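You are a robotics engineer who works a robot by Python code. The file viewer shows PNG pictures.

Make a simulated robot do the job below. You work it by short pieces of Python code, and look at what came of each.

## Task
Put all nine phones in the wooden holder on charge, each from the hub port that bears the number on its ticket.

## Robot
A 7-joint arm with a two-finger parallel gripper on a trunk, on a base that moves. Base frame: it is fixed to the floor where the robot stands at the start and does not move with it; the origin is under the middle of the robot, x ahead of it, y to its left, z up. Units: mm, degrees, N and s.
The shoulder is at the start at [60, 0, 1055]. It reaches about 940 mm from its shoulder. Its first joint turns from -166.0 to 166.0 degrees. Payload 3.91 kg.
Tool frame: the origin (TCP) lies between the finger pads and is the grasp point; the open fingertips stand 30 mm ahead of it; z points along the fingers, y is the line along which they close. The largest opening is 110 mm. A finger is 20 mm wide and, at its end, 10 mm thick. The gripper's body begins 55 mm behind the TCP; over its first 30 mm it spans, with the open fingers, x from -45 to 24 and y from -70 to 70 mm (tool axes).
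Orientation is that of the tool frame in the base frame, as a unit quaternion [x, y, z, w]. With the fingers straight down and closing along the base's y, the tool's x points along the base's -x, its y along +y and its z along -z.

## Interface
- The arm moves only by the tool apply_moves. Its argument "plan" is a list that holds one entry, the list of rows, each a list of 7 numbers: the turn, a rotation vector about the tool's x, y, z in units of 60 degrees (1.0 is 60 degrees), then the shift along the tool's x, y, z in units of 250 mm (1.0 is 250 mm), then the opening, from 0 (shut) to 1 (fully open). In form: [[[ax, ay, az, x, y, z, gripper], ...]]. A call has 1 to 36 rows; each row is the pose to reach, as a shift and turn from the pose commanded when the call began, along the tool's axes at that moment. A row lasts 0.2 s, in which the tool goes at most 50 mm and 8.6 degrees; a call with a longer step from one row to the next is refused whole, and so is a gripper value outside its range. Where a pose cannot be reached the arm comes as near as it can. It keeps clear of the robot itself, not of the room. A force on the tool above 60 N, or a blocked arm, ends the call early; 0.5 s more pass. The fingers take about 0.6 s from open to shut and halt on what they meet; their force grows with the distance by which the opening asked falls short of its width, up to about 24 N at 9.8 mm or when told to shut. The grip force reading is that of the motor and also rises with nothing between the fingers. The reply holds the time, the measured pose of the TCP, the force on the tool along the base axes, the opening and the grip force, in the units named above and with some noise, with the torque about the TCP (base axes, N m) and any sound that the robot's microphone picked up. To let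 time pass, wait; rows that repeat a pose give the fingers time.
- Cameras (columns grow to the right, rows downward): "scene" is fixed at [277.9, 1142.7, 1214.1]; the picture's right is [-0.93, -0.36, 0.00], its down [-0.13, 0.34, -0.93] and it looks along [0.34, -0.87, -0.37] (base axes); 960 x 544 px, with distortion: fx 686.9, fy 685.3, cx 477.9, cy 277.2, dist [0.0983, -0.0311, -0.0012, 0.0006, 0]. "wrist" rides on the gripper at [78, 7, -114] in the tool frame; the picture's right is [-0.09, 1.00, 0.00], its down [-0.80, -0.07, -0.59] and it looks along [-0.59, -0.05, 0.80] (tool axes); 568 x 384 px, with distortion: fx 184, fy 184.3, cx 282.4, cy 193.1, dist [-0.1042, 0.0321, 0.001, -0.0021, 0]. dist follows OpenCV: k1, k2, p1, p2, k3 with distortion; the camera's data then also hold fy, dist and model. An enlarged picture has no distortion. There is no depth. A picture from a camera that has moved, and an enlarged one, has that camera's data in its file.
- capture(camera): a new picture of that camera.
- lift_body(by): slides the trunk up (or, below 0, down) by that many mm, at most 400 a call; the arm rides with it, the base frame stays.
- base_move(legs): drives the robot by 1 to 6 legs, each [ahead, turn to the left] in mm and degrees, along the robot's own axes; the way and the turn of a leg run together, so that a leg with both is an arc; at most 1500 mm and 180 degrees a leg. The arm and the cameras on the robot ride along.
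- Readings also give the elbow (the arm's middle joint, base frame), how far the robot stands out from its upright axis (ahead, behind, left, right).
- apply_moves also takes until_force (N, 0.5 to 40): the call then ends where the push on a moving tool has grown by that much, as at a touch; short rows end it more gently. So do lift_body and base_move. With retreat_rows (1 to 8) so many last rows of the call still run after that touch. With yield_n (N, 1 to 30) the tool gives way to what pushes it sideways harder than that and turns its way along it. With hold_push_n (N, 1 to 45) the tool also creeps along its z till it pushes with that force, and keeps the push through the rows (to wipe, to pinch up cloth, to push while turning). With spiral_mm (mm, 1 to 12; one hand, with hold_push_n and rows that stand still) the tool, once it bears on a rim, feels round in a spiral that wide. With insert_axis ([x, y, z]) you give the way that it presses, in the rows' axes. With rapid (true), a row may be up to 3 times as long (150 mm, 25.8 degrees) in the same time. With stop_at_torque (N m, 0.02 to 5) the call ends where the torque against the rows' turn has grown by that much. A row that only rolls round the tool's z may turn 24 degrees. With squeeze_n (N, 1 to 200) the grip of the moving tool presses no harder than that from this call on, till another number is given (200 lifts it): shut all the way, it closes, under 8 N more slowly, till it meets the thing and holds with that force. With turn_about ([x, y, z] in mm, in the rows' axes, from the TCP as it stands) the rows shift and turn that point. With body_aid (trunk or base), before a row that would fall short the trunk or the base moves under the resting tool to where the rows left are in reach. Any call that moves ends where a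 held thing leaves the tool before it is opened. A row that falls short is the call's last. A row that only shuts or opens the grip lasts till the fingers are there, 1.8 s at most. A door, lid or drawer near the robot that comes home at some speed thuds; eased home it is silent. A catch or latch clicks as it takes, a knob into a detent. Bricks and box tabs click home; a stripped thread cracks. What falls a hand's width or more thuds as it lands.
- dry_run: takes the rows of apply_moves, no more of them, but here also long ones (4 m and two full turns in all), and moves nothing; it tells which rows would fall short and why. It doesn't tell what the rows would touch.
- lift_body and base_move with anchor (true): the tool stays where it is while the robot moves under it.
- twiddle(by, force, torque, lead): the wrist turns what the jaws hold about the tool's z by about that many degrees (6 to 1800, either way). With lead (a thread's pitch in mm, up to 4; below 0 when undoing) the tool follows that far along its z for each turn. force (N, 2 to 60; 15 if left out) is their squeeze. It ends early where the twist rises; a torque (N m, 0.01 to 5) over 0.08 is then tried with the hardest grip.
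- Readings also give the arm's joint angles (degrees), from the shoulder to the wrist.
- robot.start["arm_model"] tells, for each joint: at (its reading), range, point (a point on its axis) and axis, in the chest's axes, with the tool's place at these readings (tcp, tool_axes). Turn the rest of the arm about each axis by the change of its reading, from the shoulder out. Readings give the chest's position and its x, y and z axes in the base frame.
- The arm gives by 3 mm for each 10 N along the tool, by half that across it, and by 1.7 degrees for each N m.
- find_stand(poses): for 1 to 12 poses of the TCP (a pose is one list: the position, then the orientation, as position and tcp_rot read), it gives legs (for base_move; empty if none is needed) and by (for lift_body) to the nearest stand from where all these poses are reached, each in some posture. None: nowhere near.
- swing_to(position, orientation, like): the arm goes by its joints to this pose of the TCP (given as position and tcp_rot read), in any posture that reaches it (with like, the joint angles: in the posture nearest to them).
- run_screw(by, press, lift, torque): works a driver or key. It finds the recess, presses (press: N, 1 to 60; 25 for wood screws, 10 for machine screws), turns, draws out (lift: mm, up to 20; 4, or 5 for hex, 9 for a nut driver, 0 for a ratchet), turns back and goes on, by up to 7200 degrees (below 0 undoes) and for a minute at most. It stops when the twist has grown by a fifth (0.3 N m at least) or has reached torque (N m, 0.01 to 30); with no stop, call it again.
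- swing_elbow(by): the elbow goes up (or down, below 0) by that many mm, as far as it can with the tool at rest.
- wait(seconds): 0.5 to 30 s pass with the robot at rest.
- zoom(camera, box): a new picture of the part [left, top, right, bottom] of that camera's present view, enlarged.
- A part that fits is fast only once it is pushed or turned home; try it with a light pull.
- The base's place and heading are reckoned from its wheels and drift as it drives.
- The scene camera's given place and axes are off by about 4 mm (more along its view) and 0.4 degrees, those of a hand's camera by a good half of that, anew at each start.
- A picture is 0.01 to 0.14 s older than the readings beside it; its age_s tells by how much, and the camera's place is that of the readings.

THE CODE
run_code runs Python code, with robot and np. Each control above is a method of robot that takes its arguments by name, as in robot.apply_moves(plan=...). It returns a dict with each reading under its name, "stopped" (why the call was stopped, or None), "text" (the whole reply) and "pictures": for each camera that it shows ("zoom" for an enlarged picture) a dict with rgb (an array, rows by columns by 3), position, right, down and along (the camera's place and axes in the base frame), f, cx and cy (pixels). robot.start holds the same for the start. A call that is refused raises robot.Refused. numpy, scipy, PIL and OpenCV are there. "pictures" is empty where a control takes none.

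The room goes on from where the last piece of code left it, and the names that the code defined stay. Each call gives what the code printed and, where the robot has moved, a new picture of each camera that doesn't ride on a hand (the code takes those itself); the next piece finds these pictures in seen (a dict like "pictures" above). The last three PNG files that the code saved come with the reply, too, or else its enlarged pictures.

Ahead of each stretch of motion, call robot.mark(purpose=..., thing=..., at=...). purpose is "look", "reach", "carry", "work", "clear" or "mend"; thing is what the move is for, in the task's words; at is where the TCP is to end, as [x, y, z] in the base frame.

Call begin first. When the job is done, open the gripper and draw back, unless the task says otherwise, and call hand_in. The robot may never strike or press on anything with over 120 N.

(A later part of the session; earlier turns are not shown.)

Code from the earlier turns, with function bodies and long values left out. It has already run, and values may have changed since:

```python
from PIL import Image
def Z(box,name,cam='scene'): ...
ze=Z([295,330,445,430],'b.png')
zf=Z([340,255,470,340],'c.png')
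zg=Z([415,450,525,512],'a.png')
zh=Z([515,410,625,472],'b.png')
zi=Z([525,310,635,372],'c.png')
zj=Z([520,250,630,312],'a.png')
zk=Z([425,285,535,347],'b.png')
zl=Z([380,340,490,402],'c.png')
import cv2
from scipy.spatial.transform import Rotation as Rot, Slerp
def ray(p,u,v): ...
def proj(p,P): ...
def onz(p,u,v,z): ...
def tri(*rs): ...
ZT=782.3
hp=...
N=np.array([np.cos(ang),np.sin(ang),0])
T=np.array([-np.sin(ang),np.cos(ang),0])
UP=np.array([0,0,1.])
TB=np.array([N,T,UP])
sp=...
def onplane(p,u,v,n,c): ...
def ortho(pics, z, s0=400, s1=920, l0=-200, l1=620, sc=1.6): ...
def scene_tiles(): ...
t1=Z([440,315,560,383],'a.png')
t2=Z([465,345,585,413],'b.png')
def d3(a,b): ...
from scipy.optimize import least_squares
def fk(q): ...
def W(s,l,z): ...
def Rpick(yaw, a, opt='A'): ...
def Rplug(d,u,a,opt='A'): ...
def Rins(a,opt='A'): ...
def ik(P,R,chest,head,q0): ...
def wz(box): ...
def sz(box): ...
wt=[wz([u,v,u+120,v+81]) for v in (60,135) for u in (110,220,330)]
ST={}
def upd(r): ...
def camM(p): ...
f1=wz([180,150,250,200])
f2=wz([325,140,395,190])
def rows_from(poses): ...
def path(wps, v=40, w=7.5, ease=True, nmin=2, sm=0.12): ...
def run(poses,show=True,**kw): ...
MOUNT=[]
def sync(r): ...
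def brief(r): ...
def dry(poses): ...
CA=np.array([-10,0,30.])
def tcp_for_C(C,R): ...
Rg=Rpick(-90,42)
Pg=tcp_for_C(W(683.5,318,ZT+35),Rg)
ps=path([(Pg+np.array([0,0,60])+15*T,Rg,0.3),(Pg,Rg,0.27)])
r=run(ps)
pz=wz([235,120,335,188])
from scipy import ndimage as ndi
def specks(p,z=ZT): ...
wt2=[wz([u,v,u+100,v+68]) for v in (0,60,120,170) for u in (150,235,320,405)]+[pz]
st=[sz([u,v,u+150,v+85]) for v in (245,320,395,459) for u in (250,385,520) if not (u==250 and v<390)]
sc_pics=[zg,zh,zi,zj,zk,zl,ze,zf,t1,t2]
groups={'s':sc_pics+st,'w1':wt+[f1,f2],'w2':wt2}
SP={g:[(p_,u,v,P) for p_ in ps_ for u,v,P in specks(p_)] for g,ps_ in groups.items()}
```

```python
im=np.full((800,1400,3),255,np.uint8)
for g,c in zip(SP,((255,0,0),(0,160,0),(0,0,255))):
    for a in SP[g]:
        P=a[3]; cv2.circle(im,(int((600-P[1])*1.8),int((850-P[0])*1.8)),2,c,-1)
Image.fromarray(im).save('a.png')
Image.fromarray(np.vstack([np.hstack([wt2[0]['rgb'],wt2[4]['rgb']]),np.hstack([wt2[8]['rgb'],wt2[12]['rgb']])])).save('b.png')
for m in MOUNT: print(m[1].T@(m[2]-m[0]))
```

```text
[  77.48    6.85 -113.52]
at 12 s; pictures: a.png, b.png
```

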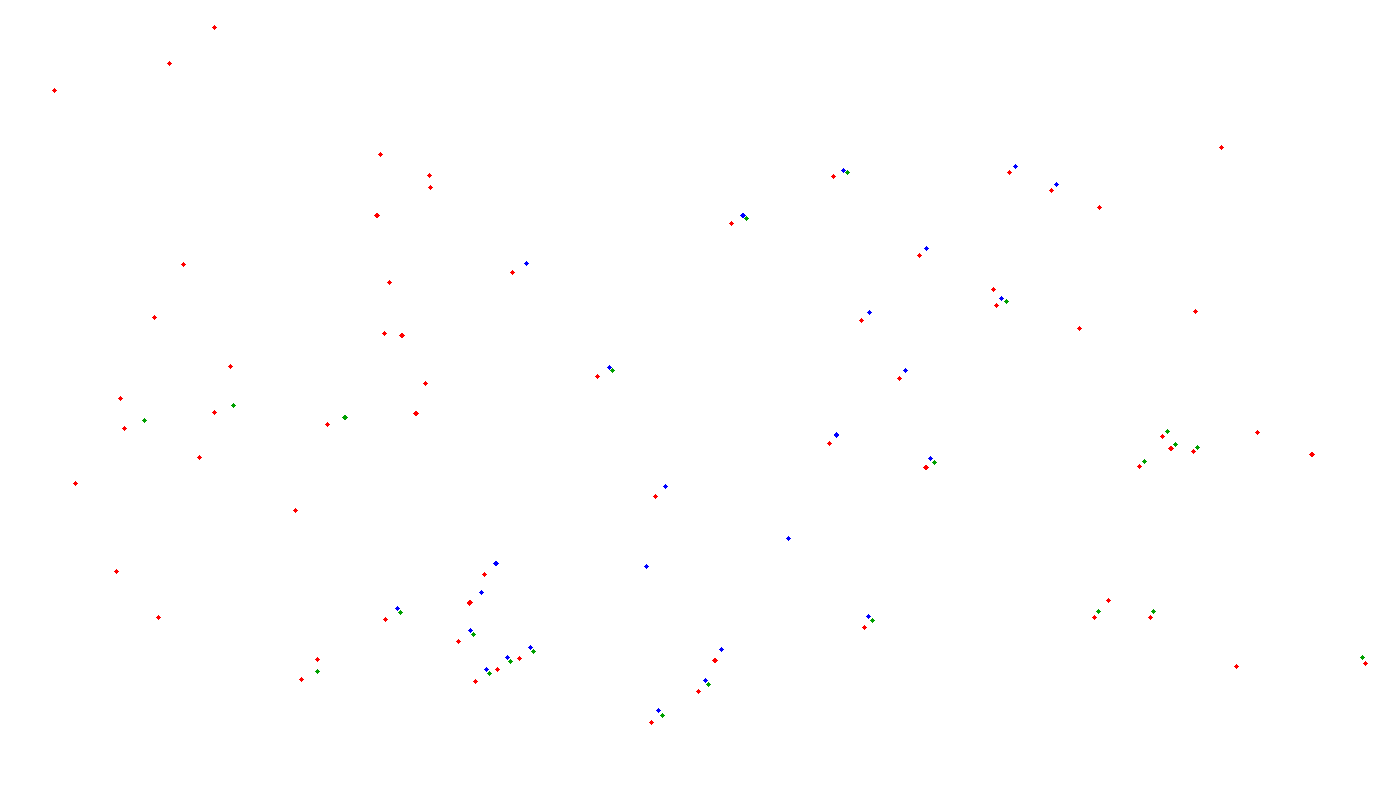

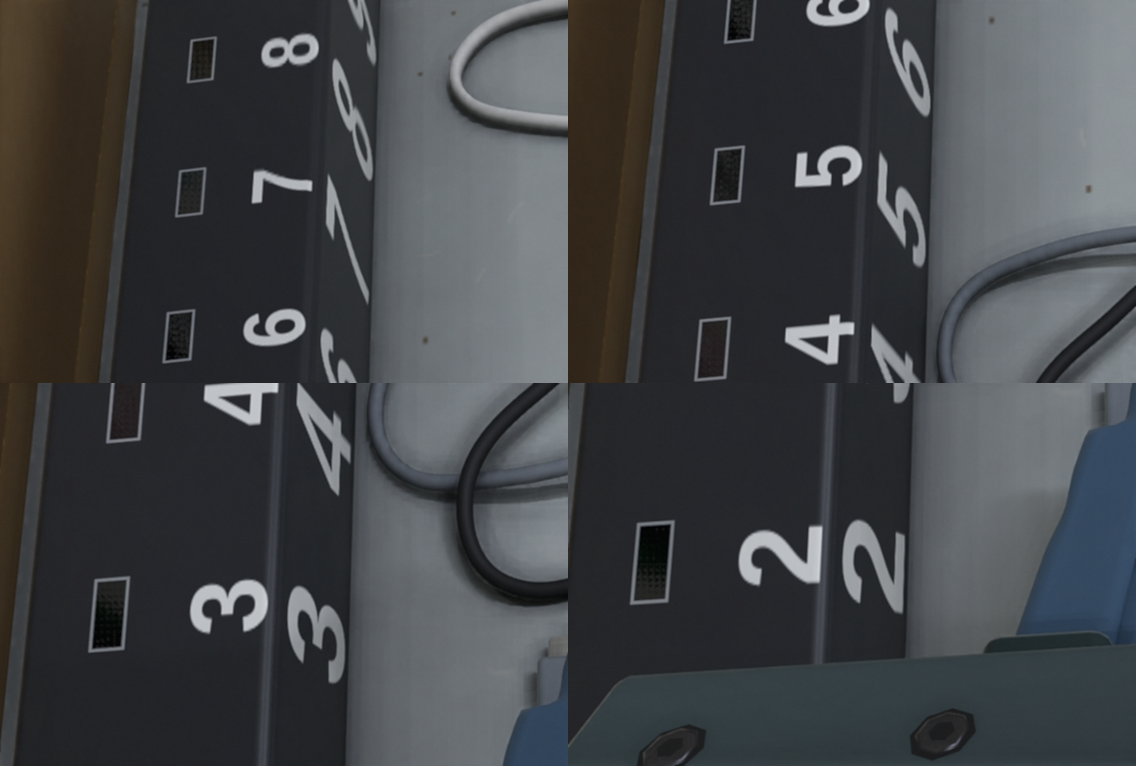

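```python
def rimc(p,u,v,rad=45):
    g=p['rgb'].astype(float).min(2); u0,v0=int(u),int(v); x0,y0=max(u0-rad,0),max(v0-rad,0)
    pa=g[y0:v0+rad,x0:u0+rad]; pa=cv2.resize(pa,None,fx=4,fy=4,interpolation=cv2.INTER_CUBIC)
    cx,cy=int((u-x0+.5)*4),int((v-y0+.5)*4); base=np.median(pa[cy-4:cy+4,cx-4:cx+4]); res=[]
    for th in np.arange(base+14,base+70,4):
        lab,n=ndi.label(pa<th); k=lab[cy,cx]
        if k==0: continue
        m=ndi.binary_fill_holes(lab==k)
        if m[0].any() or m[-1].any() or m[:,0].any() or m[:,-1].any(): break
        res.append(ndi.center_of_mass(m))
    if not res: return u,v
    y,x=res[-1] if len(res)<3 else res[-2]
    return x0+(x+.5)/4-.5,y0+(y+.5)/4-.5
OBS=[]  # (group,pic,u,v,key)
for k,(p_,u,v) in hp.items(): a=rimc(p_,u,v); OBS.append(('s',p_,*a,('h',k))); print(k,np.array(a)-(u,v),end=' ')
for p_,k,u,v in ((wt2[0],8,201,59),(wt2[0],7,190,192),(wt2[0],6,178,335),(wt2[4],5,159,175),(wt2[4],4,144,348),(wt2[8],3,109,231),(wt2[12],2,84,179)):
    a=rimc(p_,u,v,60); OBS.append(('w2',p_,*a,('h',k))); print(k,np.array(a)-(u,v),end=' ')
for k,(p_,u,v) in sp.items(): p_['cam']='scene'; OBS.append(('s',p_,u,v,('p',k)))
# speck map from scene
MAP=[]
for p_,u,v,P in SP['s']:
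    for j,m in enumerate(MAP):
        if np.linalg.norm(m-P[:2])<1.2: break
    else: MAP.append(P[:2].copy()); j=len(MAP)-1
    OBS.append(('s',p_,u,v,('k',j)))
MAP=np.array(MAP)
for g,off in (('w1',lambda P:np.array([3.7,-1-(P[1]+100)*0.0165])),('w2',lambda P:np.array([4.8,-1-(P[1]+20)*0.019]))):
    for p_,u,v,P in SP[g]:
        d=np.linalg.norm(MAP-(P[:2]-off(P)),axis=1); j=int(d.argmin())
        if d[j]<2.6: OBS.append((g,p_,u,v,('k',j)))
print(len(OBS))
CAL=dict(s=np.zeros(6),w=np.zeros(6))
def corr(p,cal=None,dp=None):
    cal=cal or CAL; c=cal['s'] if p['cam']=='scene' else cal['w']; M=camM(p); q=dict(p)
    o=np.array(p['position'])+M@c[:3]; M=M@Rot.from_rotvec(np.radians(c[3:])).as_matrix()
    if dp is not None: o=o+dp[:3]; M=Rot.from_rotvec(np.radians(dp[3:])).as_matrix()@M
    q['position']=o;q['right'],q['down'],q['along']=M.T; return q
PORD=[2,4,1,6,3,8,5,9,7]; PK={2:0,3:0,9:0,1:1,8:1,7:1,4:2,6:2,5:2}
GEO=dict(zt=782.3,hub=np.array([803,375,812.5,43.2,0]),ph=np.array([873,518,79.3,0,896.5,910.5,930.7]))
def port(k,h=None):
    h=GEO['hub'] if h is None else h; a=np.radians(h[4]); d=(k-1)*h[3]; return W(h[0]+d*np.sin(a),h[1]-d*np.cos(a),h[2])
def sock(k,h=None):
    h=GEO['ph'] if h is None else h; a=np.radians(h[3]); d=PORD.index(k)*h[2]; return W(h[0]+d*np.sin(a),h[1]-d*np.cos(a),h[4+PK[k]])
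EXTRA=[]
def BA(verbose=True):
    global MAP
    gs=sorted({o[0] for o in OBS}-{'s'}); used=sorted({o[4][1] for o in OBS if o[4][0]=='k' and o[0]!='s'})
    ob=[o for o in OBS if o[4][0]!='k' or o[4][1] in used]; ki={j:i for i,j in enumerate(used)}
    O=np.array([o[1]['position'] for o in ob],float); M=np.array([camM(o[1]) for o in ob]); D=np.array([camM(o[1]).T@ray(o[1],o[2],o[3])[1] for o in ob])
    iss=np.array([o[0]=='s' for o in ob]); gi=np.array([gs.index(o[0]) if o[0]!='s' else len(gs) for o in ob])
    def unpack(x):
        return x[:6],x[6:12],x[12],x[13:18],x[18:25],x[25:25+6*len(gs)].reshape(-1,6),x[25+6*len(gs):].reshape(-1,2)
    def f(x,raw=False):
        s,w,zt,hub,ph,dp,mp=unpack(x)
        P=np.array([port(o[4][1],hub) if o[4][0]=='h' else sock(o[4][1],ph) if o[4][0]=='p' else W(*mp[ki[o[4][1]]],zt) for o in ob])
        c=np.where(iss[:,None],s,w); dd=np.vstack([dp,np.zeros(6)])[gi]
        o_=O+np.einsum('nij,nj->ni',M,c[:,:3])+dd[:,:3]
        d_=Rot.from_rotvec(np.radians(dd[:,3:])).apply(np.einsum('nij,nj->ni',M,Rot.from_rotvec(np.radians(c[:,3:])).apply(D)))
        e=np.cross(P-o_,d_)
        if raw: return np.linalg.norm(e,axis=1)
        pri=np.r_[s[:3]/10,s[3:]/0.8,w[:3]/2,w[3:]/0.25,(dp[:,:3]/0.35).ravel(),(dp[:,3:]/0.05).ravel(),(ph[3]-hub[4])/0.3,(ph[0]-hub[0]-71)/3]
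        ex=[v for fn in EXTRA for v in fn(s,w,zt,hub,ph)]
        return np.r_[(e/0.2).ravel(),pri,ex]
    x0=np.r_[CAL['s'],CAL['w'],GEO['zt'],GEO['hub'],GEO['ph'],np.zeros(6*len(gs)),MAP[used].ravel()]
    sol=least_squares(f,x0,loss='soft_l1',f_scale=2); s,w,zt,hub,ph,dp,mp=unpack(sol.x)
    CAL['s'],CAL['w']=s,w; GEO.update(zt=zt,hub=hub,ph=ph); GEO['dp']=dict(zip(gs,dp))
    e=f(sol.x,True); sd=np.sqrt(np.diag(np.linalg.pinv(sol.jac.T@sol.jac)))
    for j in range(len(MAP)):
        if j in ki: MAP[j]=mp[ki[j]]
        else:
            o=[o for o in OBS if o[4]==('k',j)][0]; MAP[j]=(TB@onz(corr(o[1]),o[2],o[3],zt))[:2]
    if verbose:
        print('scene',s,'wrist',w,'+-',sd[6:12]); print('zt',round(zt,2),sd[12].round(2),'hub',hub,sd[13:18]); print('ph',ph,sd[18:25]); print('dp',dp if len(dp)<5 else np.abs(dp).max(0)); print('res',np.sqrt((e**2).mean()),[(ob[i][0],ob[i][4],round(e[i],2)) for i in np.argsort(-e)[:6]])
BA()
```

```text
1 [-0.57  0.2 ] 2 [-0.69  0.45] 3 [-0.67  0.05] 4 [-0.63 -0.59] 5 [-0.62 -0.52] 6 [-0.29  0.11] 7 [-0.13 -0.45] 8 [ 0.4  -0.32] 9 [ 0.66 -0.65] 8 [0.41 0.35] 7 [ 0.29 -0.15] 6 [0.42 0.82] 5 [ 0.03 -0.11] 4 [0.29 0.69] 3 [-0.23  0.15] 2 [ 0.03 -0.06] 210
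scene [-2.1  -4.88  9.35 -0.23 -0.01  0.31] wrist [ 1.11  0.75  0.38  0.12  0.01 -0.04] +- [0.97 0.66 1.85 0.06 0.05 0.1 ]
zt 780.97 1.86 hub [802.67 374.89 813.27  42.93  -0.31] [1.37 1.02 1.83 0.14 0.11]
ph [873.62 516.01  79.15  -0.32 895.79 909.78 929.84] [3.3  4.82 0.74 0.11 3.33 3.22 3.07]
dp [[-0.01  0.03  0.06  0.    0.01 -0.01]
 [ 0.01 -0.02 -0.06 -0.    0.    0.01]]
res 0.04902626691965241 [('s', ('p', 3), np.float64(0.16)), ('w2', ('h', 3), np.float64(0.13)), ('s', ('p', 5), np.float64(0.12)), ('w1', ('k', 18), np.float64(0.11)), ('s', ('p', 1), np.float64(0.11)), ('s', ('p', 8), np.float64(0.1))]
at 12 s; pictures: none, as the robot has not moved
```

```python
ZT=GEO['zt']
aa=np.radians(GEO['hub'][4]); N2=np.cos(aa)*N+np.sin(aa)*T; T2=np.cross(UP,N2)
def Rins(a,opt='A'): return Rplug(-UP,-N2,a,opt)
# plug frame: origin at centre of the body's front face, x=d (towards tip), z=u (flat face), y = z cross x
PL={'A':dict(L=25,Wd=16,Th=8,ml=9,mw=12,mt=4.5,r=1.8),'G':dict(L=25,Wd=11,Th=7,ml=5.5,mw=6.9,mt=2.4,r=1.8),'W':dict(L=25,Wd=12.4,Th=7,ml=6.6,mw=8.3,mt=2.6,r=1.8),'B':dict(L=25,Wd=8,Th=8,ml=8,mw=3,mt=3,r=1.8)}
def rbox(x0,x1,w,t,r):
    an=np.linspace(0,np.pi/2,4); pts=[]
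    for sy,sz_ in ((1,1),(-1,1),(-1,-1),(1,-1)):
        for a in (an if sy*sz_>0 else an[::-1]): pts.append((sy*(w/2-r+r*np.cos(a)),sz_*(t/2-r+r*np.sin(a))))
    pts=np.array(pts); return np.c_[np.full(len(pts),x0),pts],np.c_[np.full(len(pts),x1),pts]
def plugpts(kind):
    m=PL[kind]; return rbox(-m['L'],0,m['Wd'],m['Th'],m['r']),rbox(0,m['ml'],m['mw'],m['mt'],min(m['mt']/2,1.5) if kind=='B' else 0.6)
def hull2(p,P): return cv2.convexHull(proj(p,P).astype(np.float32))[:,0]
def drawplug(im,p,kind,o,Rp,k=1,col=(255,0,0)):
    for (a,b),c in zip(plugpts(kind),(col,(0,255,0))):
        h=hull2(p,np.vstack([a,b])@Rp.T+o); cv2.polylines(im,[np.round(((h+.5)*k-.5)*16).astype(np.int32)],True,c,1,cv2.LINE_AA,4)
def flatpose(kind,s,l,yaw):
    d=np.cos(np.radians(yaw))*N+np.sin(np.radians(yaw))*T; return W(s,l,GEO['zt']+PL[kind]['Th']/2),np.array([d,np.cross(UP,d),UP]).T
def grads(p,sg):
    g=np.log(cv2.GaussianBlur(p['rgb'].astype(np.float32),(0,0),sg)+25).mean(2)
    return cv2.Sobel(g,cv2.CV_32F,1,0)/8,cv2.Sobel(g,cv2.CV_32F,0,1)/8
def escore(p,G,kind,o,Rp):
    (a,b),(c,d)=plugpts(kind); hb=hull2(p,np.vstack([a,b])@Rp.T+o); hm=hull2(p,np.vstack([c,d])@Rp.T+o); tot=0
    for h in (hb,hm):
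        e=np.roll(h,-1,0)-h; L=np.linalg.norm(e,axis=1); cs=np.r_[0,np.cumsum(L)]; n=80 if h is hb else 50
        t=(np.arange(n)+.5)/n*cs[-1]; i=np.clip(np.searchsorted(cs,t)-1,0,len(L)-1); q=h[i]+e[i]*((t-cs[i])/np.maximum(L[i],1e-6))[:,None]; nr=e[i][:,::-1]*[1,-1]/np.maximum(L[i],1e-6)[:,None]
        gx=ndi.map_coordinates(G[0],q.T[::-1],order=1); gy=ndi.map_coordinates(G[1],q.T[::-1],order=1)
        tot+=np.minimum(np.abs(gx*nr[:,0]+gy*nr[:,1]),0.06).sum()
    return tot
from scipy.optimize import minimize
def fitflat(p,kind,x0,rng=(3,3,6)):
    q=corr(p); G=grads(p,2.0); best=[]
    for ds in np.arange(-rng[0],rng[0]+.1,1.0):
        for dl in np.arange(-rng[1],rng[1]+.1,1.0):
            for dy in np.arange(-rng[2],rng[2]+.1,3.0):
                x=np.array(x0)+(ds,dl,dy); best.append((escore(q,G,kind,*flatpose(kind,*x)),x))
    best.sort(key=lambda a:-a[0]); G=grads(p,1.2)
    so=[minimize(lambda x:-escore(q,G,kind,*flatpose(kind,*x)),b[1],method='Nelder-Mead',options=dict(initial_simplex=b[1]+np.vstack([np.zeros(3),np.diag([.5,.5,1.5])]),xatol=.03,fatol=1e-3)) for b in best[:4]]
    return min(so,key=lambda s:s.fun).x
def showfit(p,kind,o,Rp,name,k=2):
    im=cv2.resize(p['rgb'],None,fx=k,fy=k,interpolation=cv2.INTER_CUBIC); drawplug(im,corr(p),kind,o,Rp,k)
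    if name: Image.fromarray(im).save(name)
    return im
def boxat(cam,P,wpx=95):
    base=dict(ST['w'],cam='wrist') if cam=='wrist' else dict(robot.start['pictures']['scene'],cam='scene')
    u,v=proj(corr(base),P); hh,ww=base['rgb'].shape[:2]; hpx=wpx*hh/ww
    u=np.clip(u,wpx/2,ww-wpx/2); v=np.clip(v,hpx/2,hh-hpx/2)
    return [float(u-wpx/2),float(v-hpx/2),float(u+wpx/2),float(v+hpx/2)]
def wat(P,wpx=95): return wz(boxat('wrist',P,wpx))
def sat(P,wpx=120): return sz(boxat('scene',P,wpx))
pz=wat(W(684,305,ZT+4)); x=fitflat(pz,'A',(684,295,-90)); print(x); showfit(pz,'A',*flatpose('A',*x),'a.png')
showfit(zl,'A',*flatpose('A',*x),'b.png',1); 
```

```text
[685.28 295.23 -89.99]
at 12 s; pictures: a.png, b.png
```

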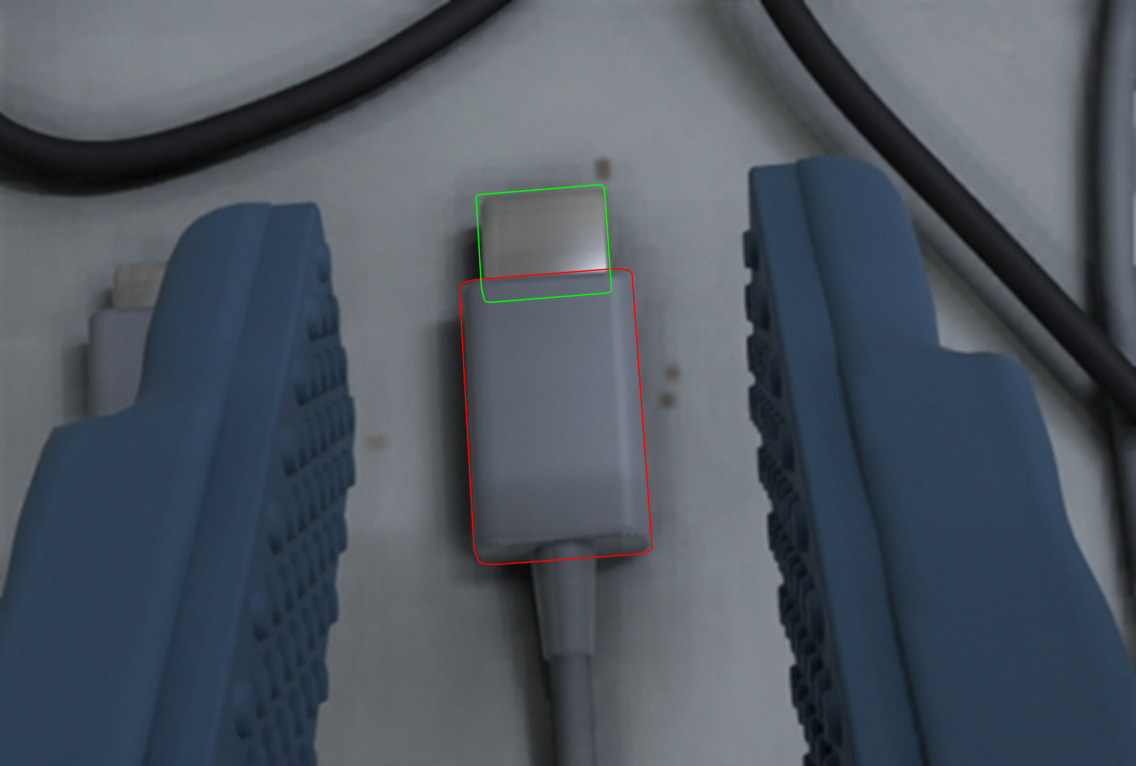

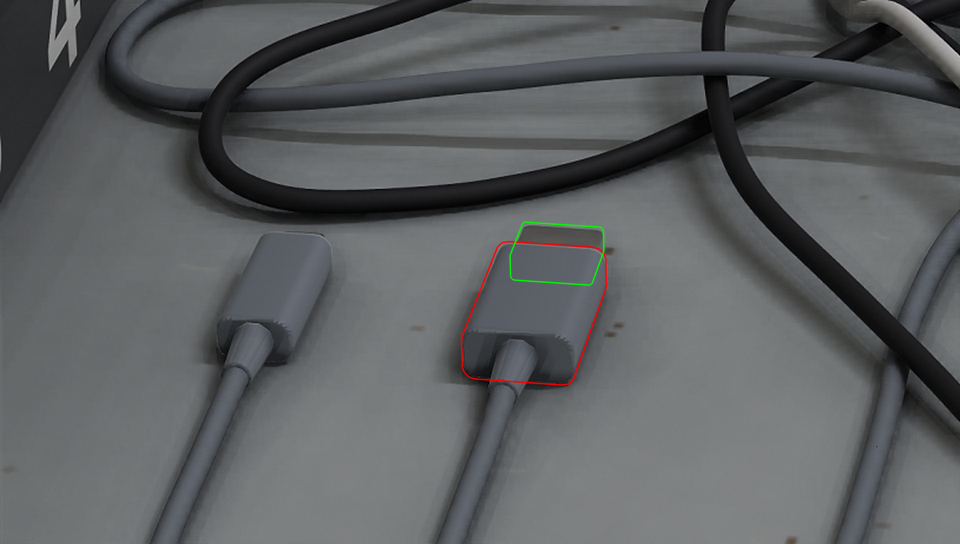

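```python
PL['A']['ml']=8.7
MR=np.array([[-0.0879,0.9961,0.0],[-0.8002,-0.0706,-0.5955],[-0.5932,-0.0524,0.8033]]).T; U_,_,V_=np.linalg.svd(MR); MR=U_@V_
MT=np.array([77.5,6.5,-113.8])
def sync(r=None):
    p=robot.capture(camera='wrist')['pictures']['wrist']; p['cam']='wrist'; ST['w']=p
    if r is not None: MOUNT.append((ST['p'].copy(),ST['R'].copy(),np.array(p['position']),camM(p)))
    ST['R']=camM(p)@MR.T; ST['p']=np.array(p['position'])-ST['R']@MT
sync(); print(TB@ST['p'],np.degrees(Rot.from_matrix(ST['R']@Rg.T).as_rotvec()))
def Cpos(C=CA): return ST['p']+ST['R']@C
o,Rp=flatpose('A',*x); Rg=Rpick(x[2],42); Cg=o-16.5*Rp[:,0]; Cg[2]=ZT
Pg=tcp_for_C(Cg,Rg)
ps=path([(Pg+5*UP,Rg,0.24)],v=6,ease=False)+[(Pg+dz*UP,Rg,0.24) for dz in np.arange(4,-5.1,-1)]
r=run(ps,until_force=2.5); print('C',TB@Cpos(),ZT)
```

```text
[685.15 332.22 843.44] [-0.18  0.05 -0.15]
stop: stopped in row 15: the force on the tool changed by as much as was asked; the commanded pose now lies on the row's line, as far along as the tool got | tcp [685.44 327.51 806.93] | F [-0.2   0.46  0.8 ] | gw 26.4 0.1 | q [-23.  61.   8.  84. -50.  74. -30.] | t 15.2
   > joints allow a turn about the tool's z of: [270.0, -150.0]
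   > stopped in row 15: the force on the tool changed by as much as was asked; the commanded pose now lies on the row's line, as far along as the tool got
C [685.37 311.84 779.46] 780.9659704045803
at 15 s; pictures: scene
```

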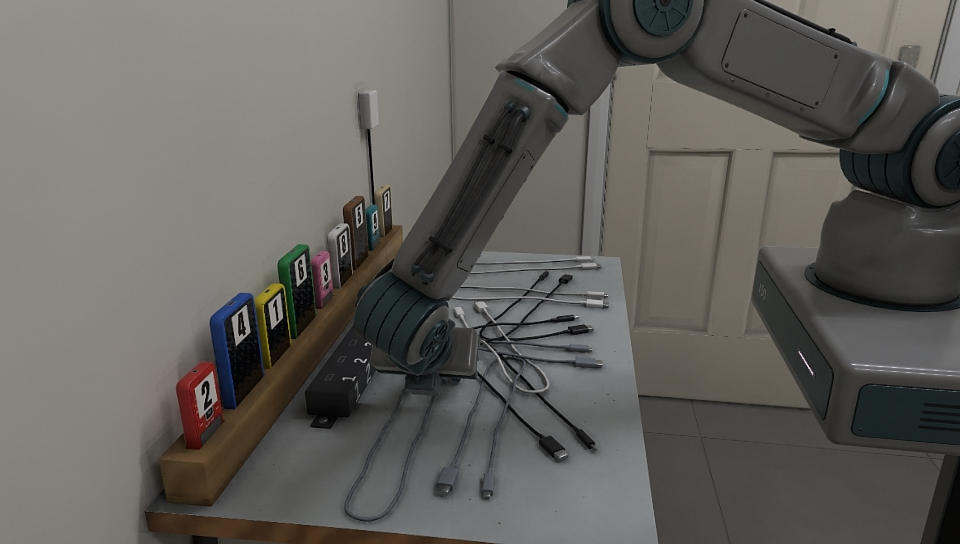

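```python
ZTOUCH=779.5
r=run([(ST['p'],ST['R'],0.0)]*2); print('C',TB@Cpos())
pz=wat(o-8*Rp[:,0],80); showfit(pz,'A',o,Rp,'a.png')
pz_g=pz
ex=[wz([u,v,u+100,v+68]) for v in (0,60,120) for u in (130,225,320,410)]
def addspecks(g,pics):
    n=0
    for p_ in pics:
        q=corr(p_)
        for u,v,P in specks(q,GEO['zt']):
            d=np.linalg.norm(MAP-P[:2],axis=1); j=int(d.argmin())
            if d[j]<1.5: OBS.append((g,p_,u,v,('k',j))); n+=1
    return n
def addports(g,pics,ks,kind='h'):
    n=[]
    for p_ in pics:
        q=corr(p_); h,w=p_['rgb'].shape[:2]
        for k in ks:
            P=port(k) if kind=='h' else sock(k)
            if (P-q['position'])@q['along']<20: continue
            u,v=proj(q,P)
            if 40<u<w-40 and 40<v<h-40:
                a=rimc(p_,u,v,70); e=np.hypot(a[0]-u,a[1]-v)
                if 0<e<8: OBS.append((g,p_,*a,(kind,k))); n.append((k,round(float(e),1)))
    return n
print(addspecks('w3',ex),addports('w3',ex,range(1,10)))
EXTRA.append(lambda s,w,zt,hub,ph:[(zt-780.0)/0.4])
BA(); ZT=GEO['zt']
```

```text
stop: None | tcp [685.21 327.55 807.38] | F [-0.02 -0.1   1.2 ] | gw 15.1 23.7 | q [-23.  61.   8.  84. -50.  73. -30.] | t 16.0
   > mean force: [0.42, 0.08, 0.67]
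   > joints allow a turn about the tool's z of: [270.0, -150.0]
C [685.19 312.02 779.84]
19 [(6, 2.0), (4, 0.2), (5, 0.9), (3, 0.6)]
scene [-2.58 -4.32  8.33 -0.23 -0.01  0.31] wrist [ 0.67  0.98  0.76  0.14  0.01 -0.05] +- [0.52 0.56 0.76 0.05 0.04 0.09]
zt 780.02 0.39 hub [803.57 374.85 812.4   43.02  -0.31] [0.78 0.76 0.44 0.11 0.1 ]
ph [874.52 516.42  79.29  -0.31 895.19 909.19 929.29] [3.1  4.76 0.73 0.1  2.89 2.78 2.61]
dp [[-0.03  0.03  0.09  0.01  0.01 -0.01]
 [ 0.2  -0.15 -0.24  0.01 -0.01  0.01]
 [-0.18  0.12  0.13 -0.02  0.01  0.01]]
res 0.04836009115467959 [('s', ('p', 3), np.float64(0.16)), ('w2', ('h', 3), np.float64(0.13)), ('s', ('p', 5), np.float64(0.12)), ('w1', ('k', 18), np.float64(0.11)), ('s', ('p', 1), np.float64(0.11)), ('w1', ('k', 52), np.float64(0.1))]
at 16 s; pictures: scene, a.png
```

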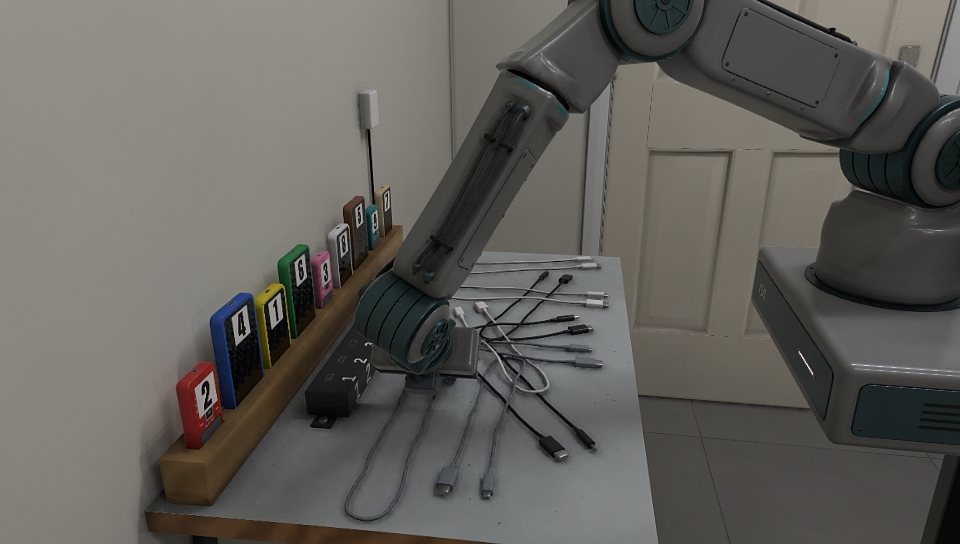

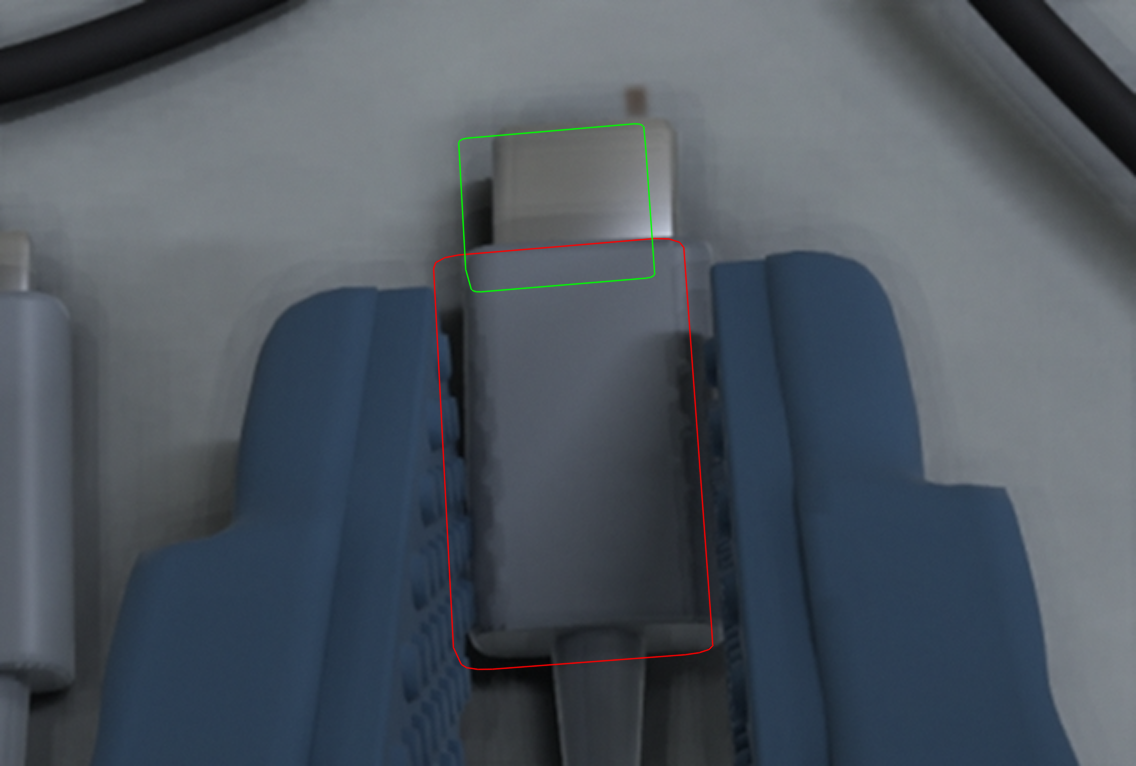

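```python
x=fitflat(pz,'A',(684.5,295,-92),(2,2,3)); print(x); o,Rp=flatpose('A',*x); showfit(pz,'A',o,Rp,'a.png')
HOLD=dict(kind='A',o=ST['R'].T@(o-ST['p']),R=ST['R'].T@Rp); print(HOLD)
RPI=np.array([-UP,np.cross(-N2,-UP),-N2]).T   # plug frame when inserted
def tool_for(tip,Rp=None):
    Rp=RPI if Rp is None else Rp
    R=Rp@HOLD['R'].T; o=tip-Rp[:,0]*PL[HOLD['kind']]['ml']; return o-R@HOLD['o'],R
Pi,Ri=tool_for(port(7)+12*UP)
p0,R0_=ST['p'].copy(),ST['R'].copy()
ps=path([(p0+45*UP,R0_,0),(Pi+70*UP-30*N,Ri,0),(Pi+25*UP,Ri,0),(Pi,Ri,0)],v=30,w=7); print(len(ps),TB@Pi); dry(ps)
```

```text
[684.17 294.77 -89.69]
{'kind': 'A', 'o': array([ 4.68,  0.98, 39.98]), 'R': array([[ 0.67, -0.01,  0.74],
       [-0.01, -1.  , -0.  ],
       [ 0.74, -0.01, -0.67]])}
23 [778.82 115.66 865.88]
every row is in reach
at 16 s; pictures: scene, a.png
```

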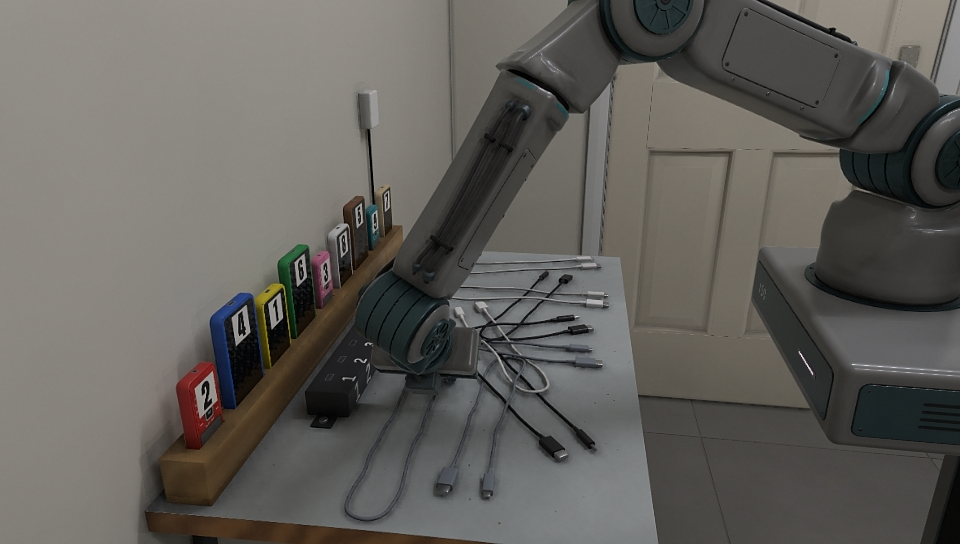

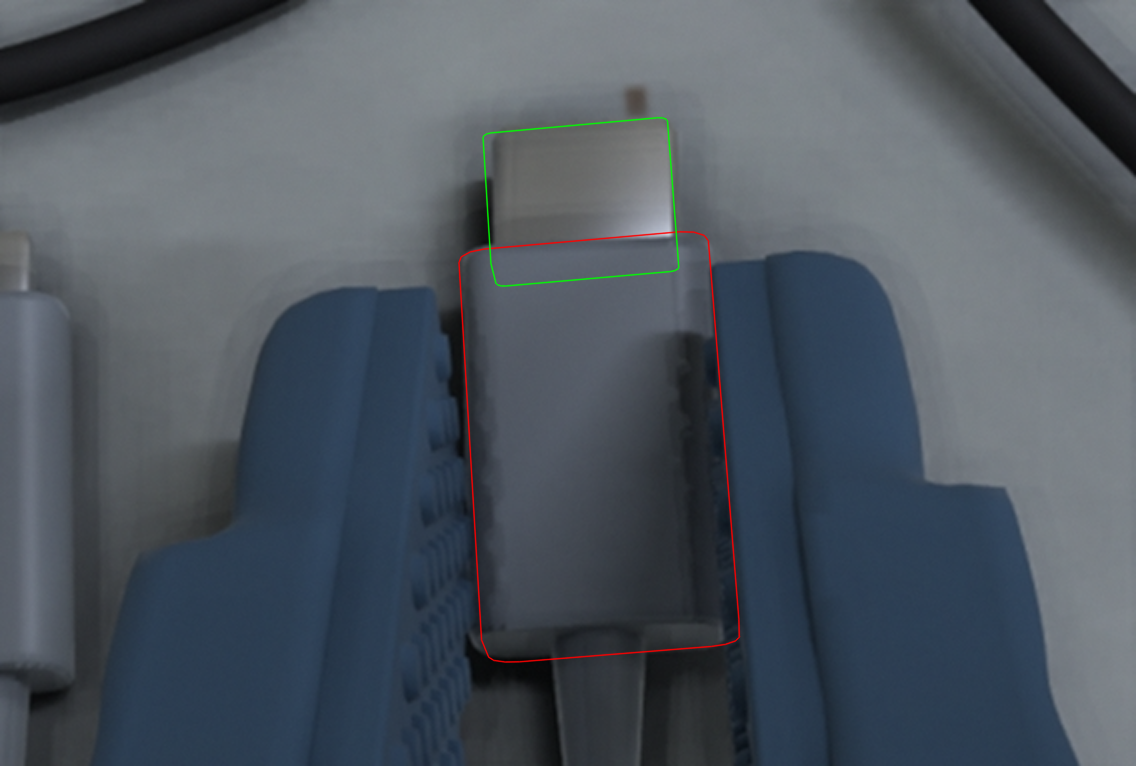

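```python
robot.mark(purpose='carry',thing='USB plug of the grey cable to hub port 7',at=(Pi-20*UP).tolist())
r=run(ps,until_force=None) if False else run(ps)
print('err',TB@(ST['p']-Pi),np.degrees(Rot.from_matrix(ST['R']@Ri.T).as_rotvec()))
def held(): return ST['p']+ST['R']@HOLD['o'],ST['R']@HOLD['R']
o,Rp=held()
hw=wat(o-6*UP,70); hs=sat(o-4*UP,100)
showfit(hw,'A',o,Rp,'a.png'); showfit(hs,'A',o,Rp,'b.png',1);
```

```text
stop: None | tcp [779.09 114.32 866.25] | F [ 0.39 -0.09  0.3 ] | gw 15.0 24.5 | q [ 15.  42.   6. 110. -19. -14.   8.] | t 21.0
   > joints allow a turn about the tool's z of: [310.0, -290.0]
err [ 0.27 -1.34  0.37] [-0.15  0.07  0.11]
at 21 s; pictures: scene, a.png, b.png
```

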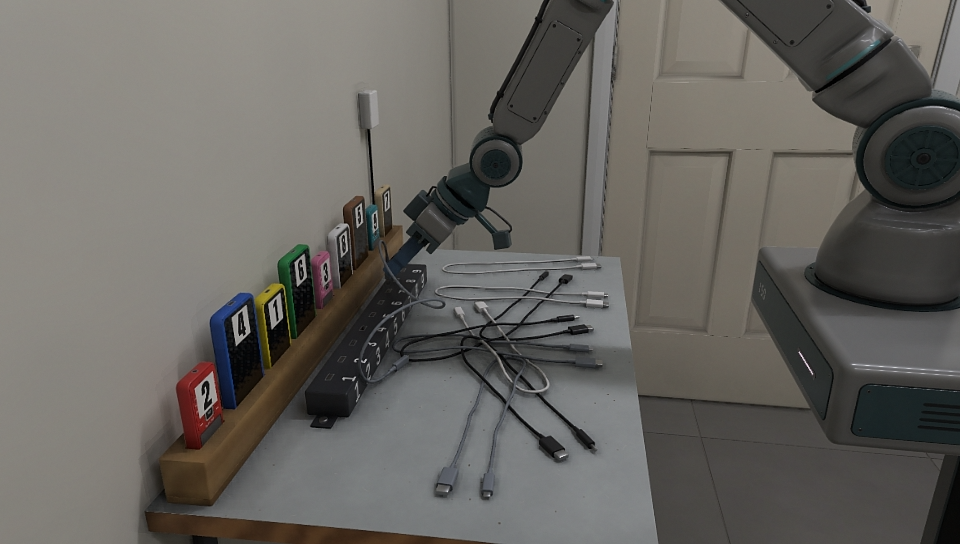

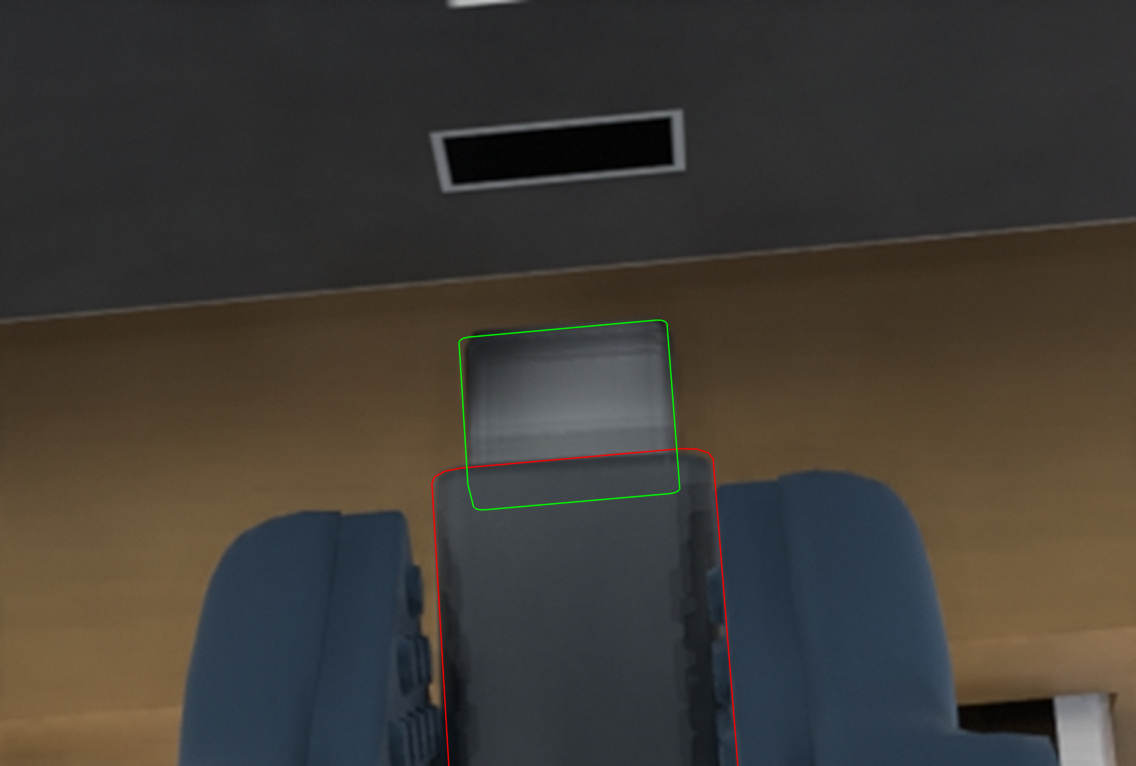

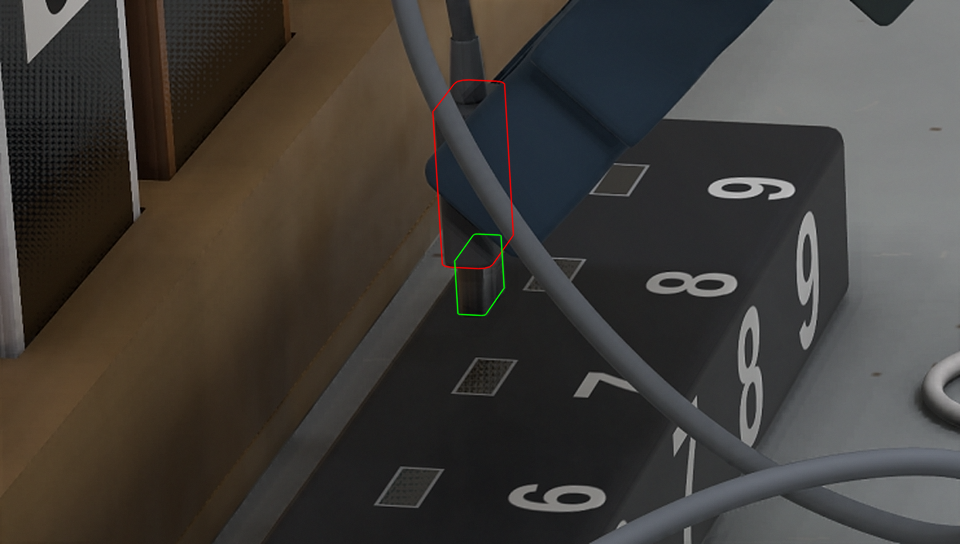

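```python
def relief(kind):
    L=PL[kind]['L']; an=np.linspace(0,2*np.pi,16,endpoint=False)
    return np.c_[np.full(16,-L),2.85*np.cos(an),2.85*np.sin(an)],np.c_[np.full(16,-L-9.5),2.2*np.cos(an),2.2*np.sin(an)]
def parts(kind):
    (a,b),(c,d)=plugpts(kind); e,f=relief(kind); return [np.vstack([a,b]),np.vstack([c,d]),np.vstack([e,f])]
def samples(q,kind,o,Rp,step=0.7):
    ps_=parts(kind); out=[]; hulls=[hull2(q,P@Rp.T+o) for P in ps_]; L=PL[kind]['L']
    vd=Rp.T@(o-q['position'])
    for ip,P in enumerate(ps_):
        uv=proj(q,P@Rp.T+o).astype(np.float32); idx=cv2.convexHull(uv,returnPoints=False)[:,0]
        for i,j in zip(idx,np.roll(idx,-1)):
            l3=np.linalg.norm(P[i]-P[j]); n=int(l3/step)
            if n<2: continue
            e=uv[j]-uv[i]; 
            if np.linalg.norm(e)<4: continue
            nr=np.array([e[1],-e[0]])/np.linalg.norm(e)
            along=abs(P[i][0]-P[j][0])>1
            if ip==2 and not along: continue
            if ip==1 and not along and P[i][0]<1: continue
            if ip==0 and along and q['cam']=='wrist': continue
            for t in (np.arange(n)+.5)/n:
                X=P[i]*(1-t)+P[j]*t; u=proj(q,X@Rp.T+o)
                if ip==1 and vd[0]>0 and cv2.pointPolygonTest(hulls[0],(float(u[0]),float(u[1])),True)>-3: continue
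                if ip==0 and cv2.pointPolygonTest(hulls[2],(float(u[0]),float(u[1])),True)>-3: continue
                out.append((X,nr,ip))
    return out
def bluemask(p):
    im=cv2.GaussianBlur(p['rgb'],(0,0),1.5).astype(float); m=(im[...,2]>1.45*im[...,0]+2)&(im[...,2]>im[...,1]*1.12)
    return ndi.binary_dilation(ndi.binary_opening(m,iterations=2),iterations=4)
def fit6(pics,kind,o,Rp,sig=(1,1,1,3,3,3),win=(1.0,0.6,0.4,0.3)):
    x=np.zeros(6); pose=lambda x:(o+Rp@x[:3],Rp@Rot.from_rotvec(np.radians(x[3:])).as_matrix())
    pre=[(q,np.log(cv2.GaussianBlur(q['rgb'].astype(np.float32),(0,0),1.0)+15),bluemask(q)) for q in pics]
    for wmm in win:
        oo,RR=pose(x); ob=[]
        for q,im,bm in pre:
            sc=q['f']/((oo-q['position'])@q['along']); ts=np.arange(-wmm*sc-1,wmm*sc+1.01,0.25); h,w=bm.shape
            for X,nr,ip in samples(q,kind,oo,RR):
                u=proj(q,X@RR.T+oo)
                if not(5<u[0]<w-5 and 5<u[1]<h-5) or bm[int(u[1]),int(u[0])]: continue
                tg=np.array([-nr[1],nr[0]]); pr=0
                for k in (-1.5,0,1.5):
                    pts=u+ts[:,None]*nr+k*tg; pr=pr+np.array([ndi.map_coordinates(im[...,c],pts.T[::-1],order=1) for c in range(3)])/3
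                g=np.linalg.norm(pr[:,4:]-pr[:,:-4],axis=0); gg=g*np.exp(-0.5*(ts[2:-2]/(wmm*sc))**2); i=int(gg.argmax())
                if g[i]<0.025 or i in (0,len(g)-1): continue
                ob.append((q,X,nr,u+ts[i+2]*nr,sc,min(1,g[i]/0.08)))
        def f(x):
            oo,RR=pose(x); res=[]
            for q,_,_ in pre:
                s=[b for b in ob if b[0] is q]
                if not s: continue
                uv=np.atleast_2d(proj(q,np.array([b[1] for b in s])@RR.T+oo)); res.append(((uv-np.array([b[3] for b in s]))*np.array([b[2] for b in s])).sum(1)/s[0][4]/0.2*np.array([b[5] for b in s]))
            return np.r_[np.concatenate(res),x/np.array(sig)]
        x=least_squares(f,x,loss='cauchy').x
    return (*pose(x),x,[sum(b[0] is q for b in ob) for q in pics])
def overlay(q,kind,o,Rp,k=2,extra=None,crop=None):
    im=np.clip(255*(q['rgb']/255.)**0.7,0,255).astype(np.uint8); im=cv2.resize(im,None,fx=k,fy=k,interpolation=cv2.INTER_CUBIC)
    for X,nr,ip in samples(q,kind,o,Rp):
        u=(proj(q,X@Rp.T+o)+.5)*k-.5; cv2.circle(im,tuple(np.round(u*16).astype(int)),16,((255,0,0),(0,255,0),(255,255,0))[ip],-1,cv2.LINE_AA,4)
    if extra is not None:
        for u in np.atleast_2d(proj(q,extra)):
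            u=(u+.5)*k-.5; cv2.circle(im,tuple(np.round(u*16).astype(int)),20,(255,0,255),-1,cv2.LINE_AA,4)
    if crop:
        u=(proj(q,o-Rp[:,0]*crop[2])+.5)*k; x0=int(np.clip(u[0]-crop[0]/2,0,im.shape[1]-crop[0])); y0=int(np.clip(u[1]-crop[1]/2,0,max(0,im.shape[0]-crop[1])))
        im=im[y0:y0+crop[1],x0:x0+crop[0]]
        if im.shape[0]<crop[1]: im=np.vstack([im,np.zeros((crop[1]-im.shape[0],im.shape[1],3),np.uint8)])
    return im
def rimpts(P,w,t): return np.array([P+a*w/2*T2+b*t/2*N2 for a,b in ((1,1),(1,-1),(-1,1),(-1,-1),(0,0))])
hw=wat(o+6*UP,118); hs=sat(o+5*UP,110)
ex=[hw]+[wz([u,v,u+100,v+68]) for v in (20,90) for u in (50,140,235,330,420)]
print(addspecks('w4',ex),addports('w4',ex,range(1,10))); BA()
o2,Rp2,x,n=fit6([corr(hw),corr(hs)],'A',o,Rp); print(x,n)
Image.fromarray(np.hstack([overlay(corr(hw),'A',o2,Rp2,2,rimpts(port(7),14.4,6.6),(600,760,5)),overlay(corr(hs),'A',o2,Rp2,2,rimpts(port(7),14.4,6.6),(600,760,5))])).save('a.png')
print('tip-port',TB@(o2+Rp2[:,0]*8.7-port(7)),'ang',TB@np.degrees(Rot.from_matrix(Rp2@RPI.T).as_rotvec()))
Image.fromarray(sz([290,220,540,410])['rgb']).save('b.png')
```

```text
4 [(6, 4.5), (7, 4.7), (8, 4.0), (9, 5.0), (6, 5.2), (7, 5.3), (4, 5.9), (5, 5.2), (2, 6.5), (3, 6.5)]
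scene [-3.14 -4.44  7.85 -0.23  0.03  0.34] wrist [ 0.75  0.85  0.53  0.14 -0.01  0.  ] +- [0.42 0.38 0.49 0.05 0.04 0.05]
zt 780.0 0.35 hub [803.77 374.61 812.38  43.07  -0.36] [0.49 0.52 0.36 0.07 0.06]
ph [874.72 516.42  79.31  -0.36 895.4  909.41 929.51] [3.04 4.69 0.72 0.07 2.86 2.74 2.57]
dp [[-0.06 -0.09  0.19 -0.01  0.   -0.01]
 [ 0.27 -0.2  -0.32  0.01  0.    0.01]
 [-0.09  0.08  0.02 -0.02  0.02  0.01]
 [-0.11  0.22  0.08  0.03  0.   -0.01]]
res 0.05094214876833363 [('s', ('p', 3), np.float64(0.17)), ('w2', ('h', 3), np.float64(0.14)), ('s', ('p', 5), np.float64(0.12)), ('w1', ('k', 18), np.float64(0.11)), ('s', ('p', 1), np.float64(0.11)), ('w1', ('k', 33), np.float64(0.11))]
[ 0.08 -0.02  0.47 -1.55 -1.05 -1.63] [99, 111]
tip-port [-0.41 -0.58 12.27] ang [1.5  1.15 1.66]
at 21 s; pictures: a.png, b.png
```

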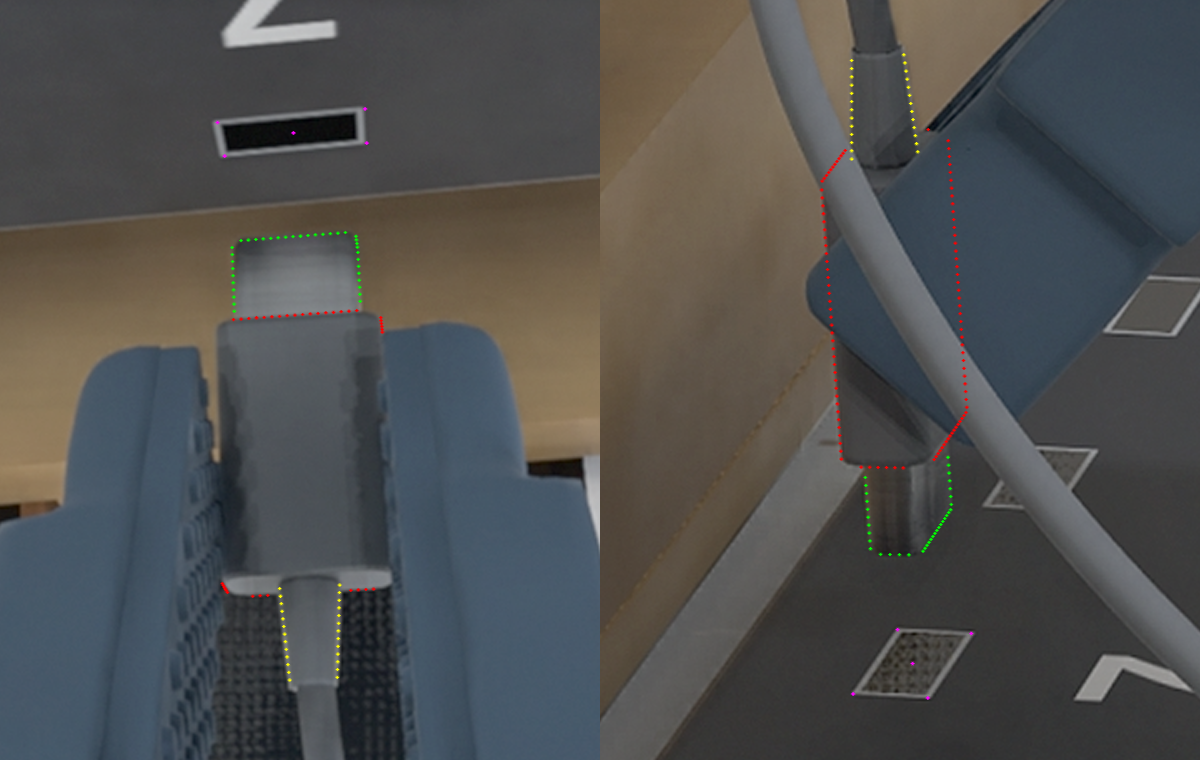

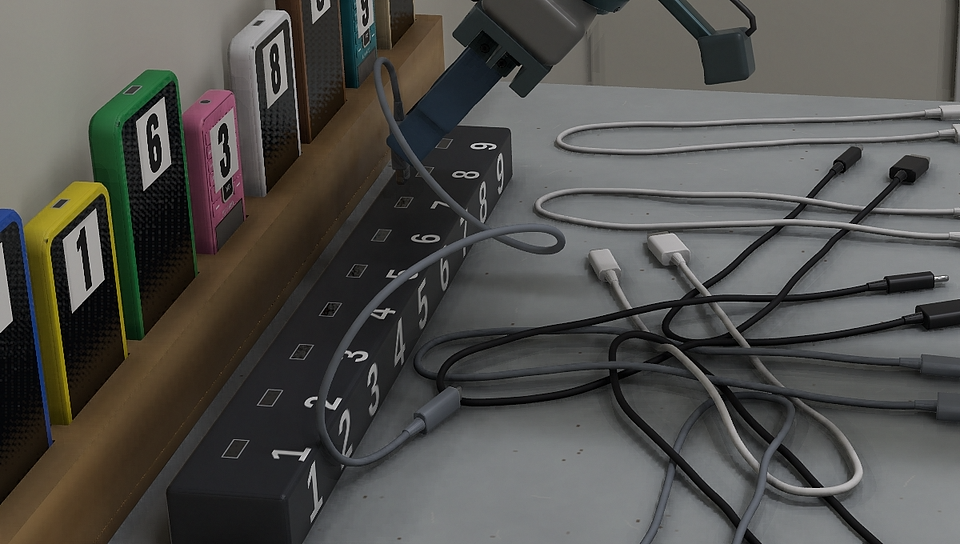

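```python
def sethold(o,Rp): HOLD['o']=ST['R'].T@(o-ST['p']); HOLD['R']=ST['R'].T@Rp
sethold(o2,Rp2)
def tip():
    o,Rp=held(); return o+Rp[:,0]*PL[HOLD['kind']]['ml']
def down_to(tgt,z0,z1,step=0.8):
    P,R=tool_for(tgt+z0*UP)
    return path([(P+2*UP,R,0),(P,R,0)],v=4,w=1.5,ease=False)+[(P+(z-z0)*UP,R,0) for z in np.arange(z0-step,z1-1e-6,-step)]
robot.mark(purpose='work',thing='USB plug into hub port 7',at=tool_for(port(7)-8.7*UP)[0].tolist())
r=run(down_to(port(7),2,-9.5),until_force=3); print('tip-port',TB@(tip()-port(7)))
o,Rp=held(); hw=wat(o+6*UP,118); hs=sat(o+5*UP,110)
Image.fromarray(np.hstack([overlay(corr(hw),'A',o,Rp,2,None,(600,760,5)),overlay(corr(hs),'A',o,Rp,2,None,(600,760,5))])).save('a.png')
```

```text
stop: stopped in row 9: the force on the tool changed by as much as was asked; the commanded pose now lies on the row's line, as far along as the tool got | tcp [777.39 118.34 853.4 ] | F [-0.42 -1.34 -0.9 ] | gw 15.0 23.7 | q [ 10.  44.   1. 111. -14. -18.   6.] | t 23.4
   > joints allow a turn about the tool's z of: [310.0, -290.0]
   > stopped in row 9: the force on the tool changed by as much as was asked; the commanded pose now lies on the row's line, as far along as the tool got
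tip-port [-1.1   1.86 -0.03]
at 23 s; pictures: scene, a.png
```

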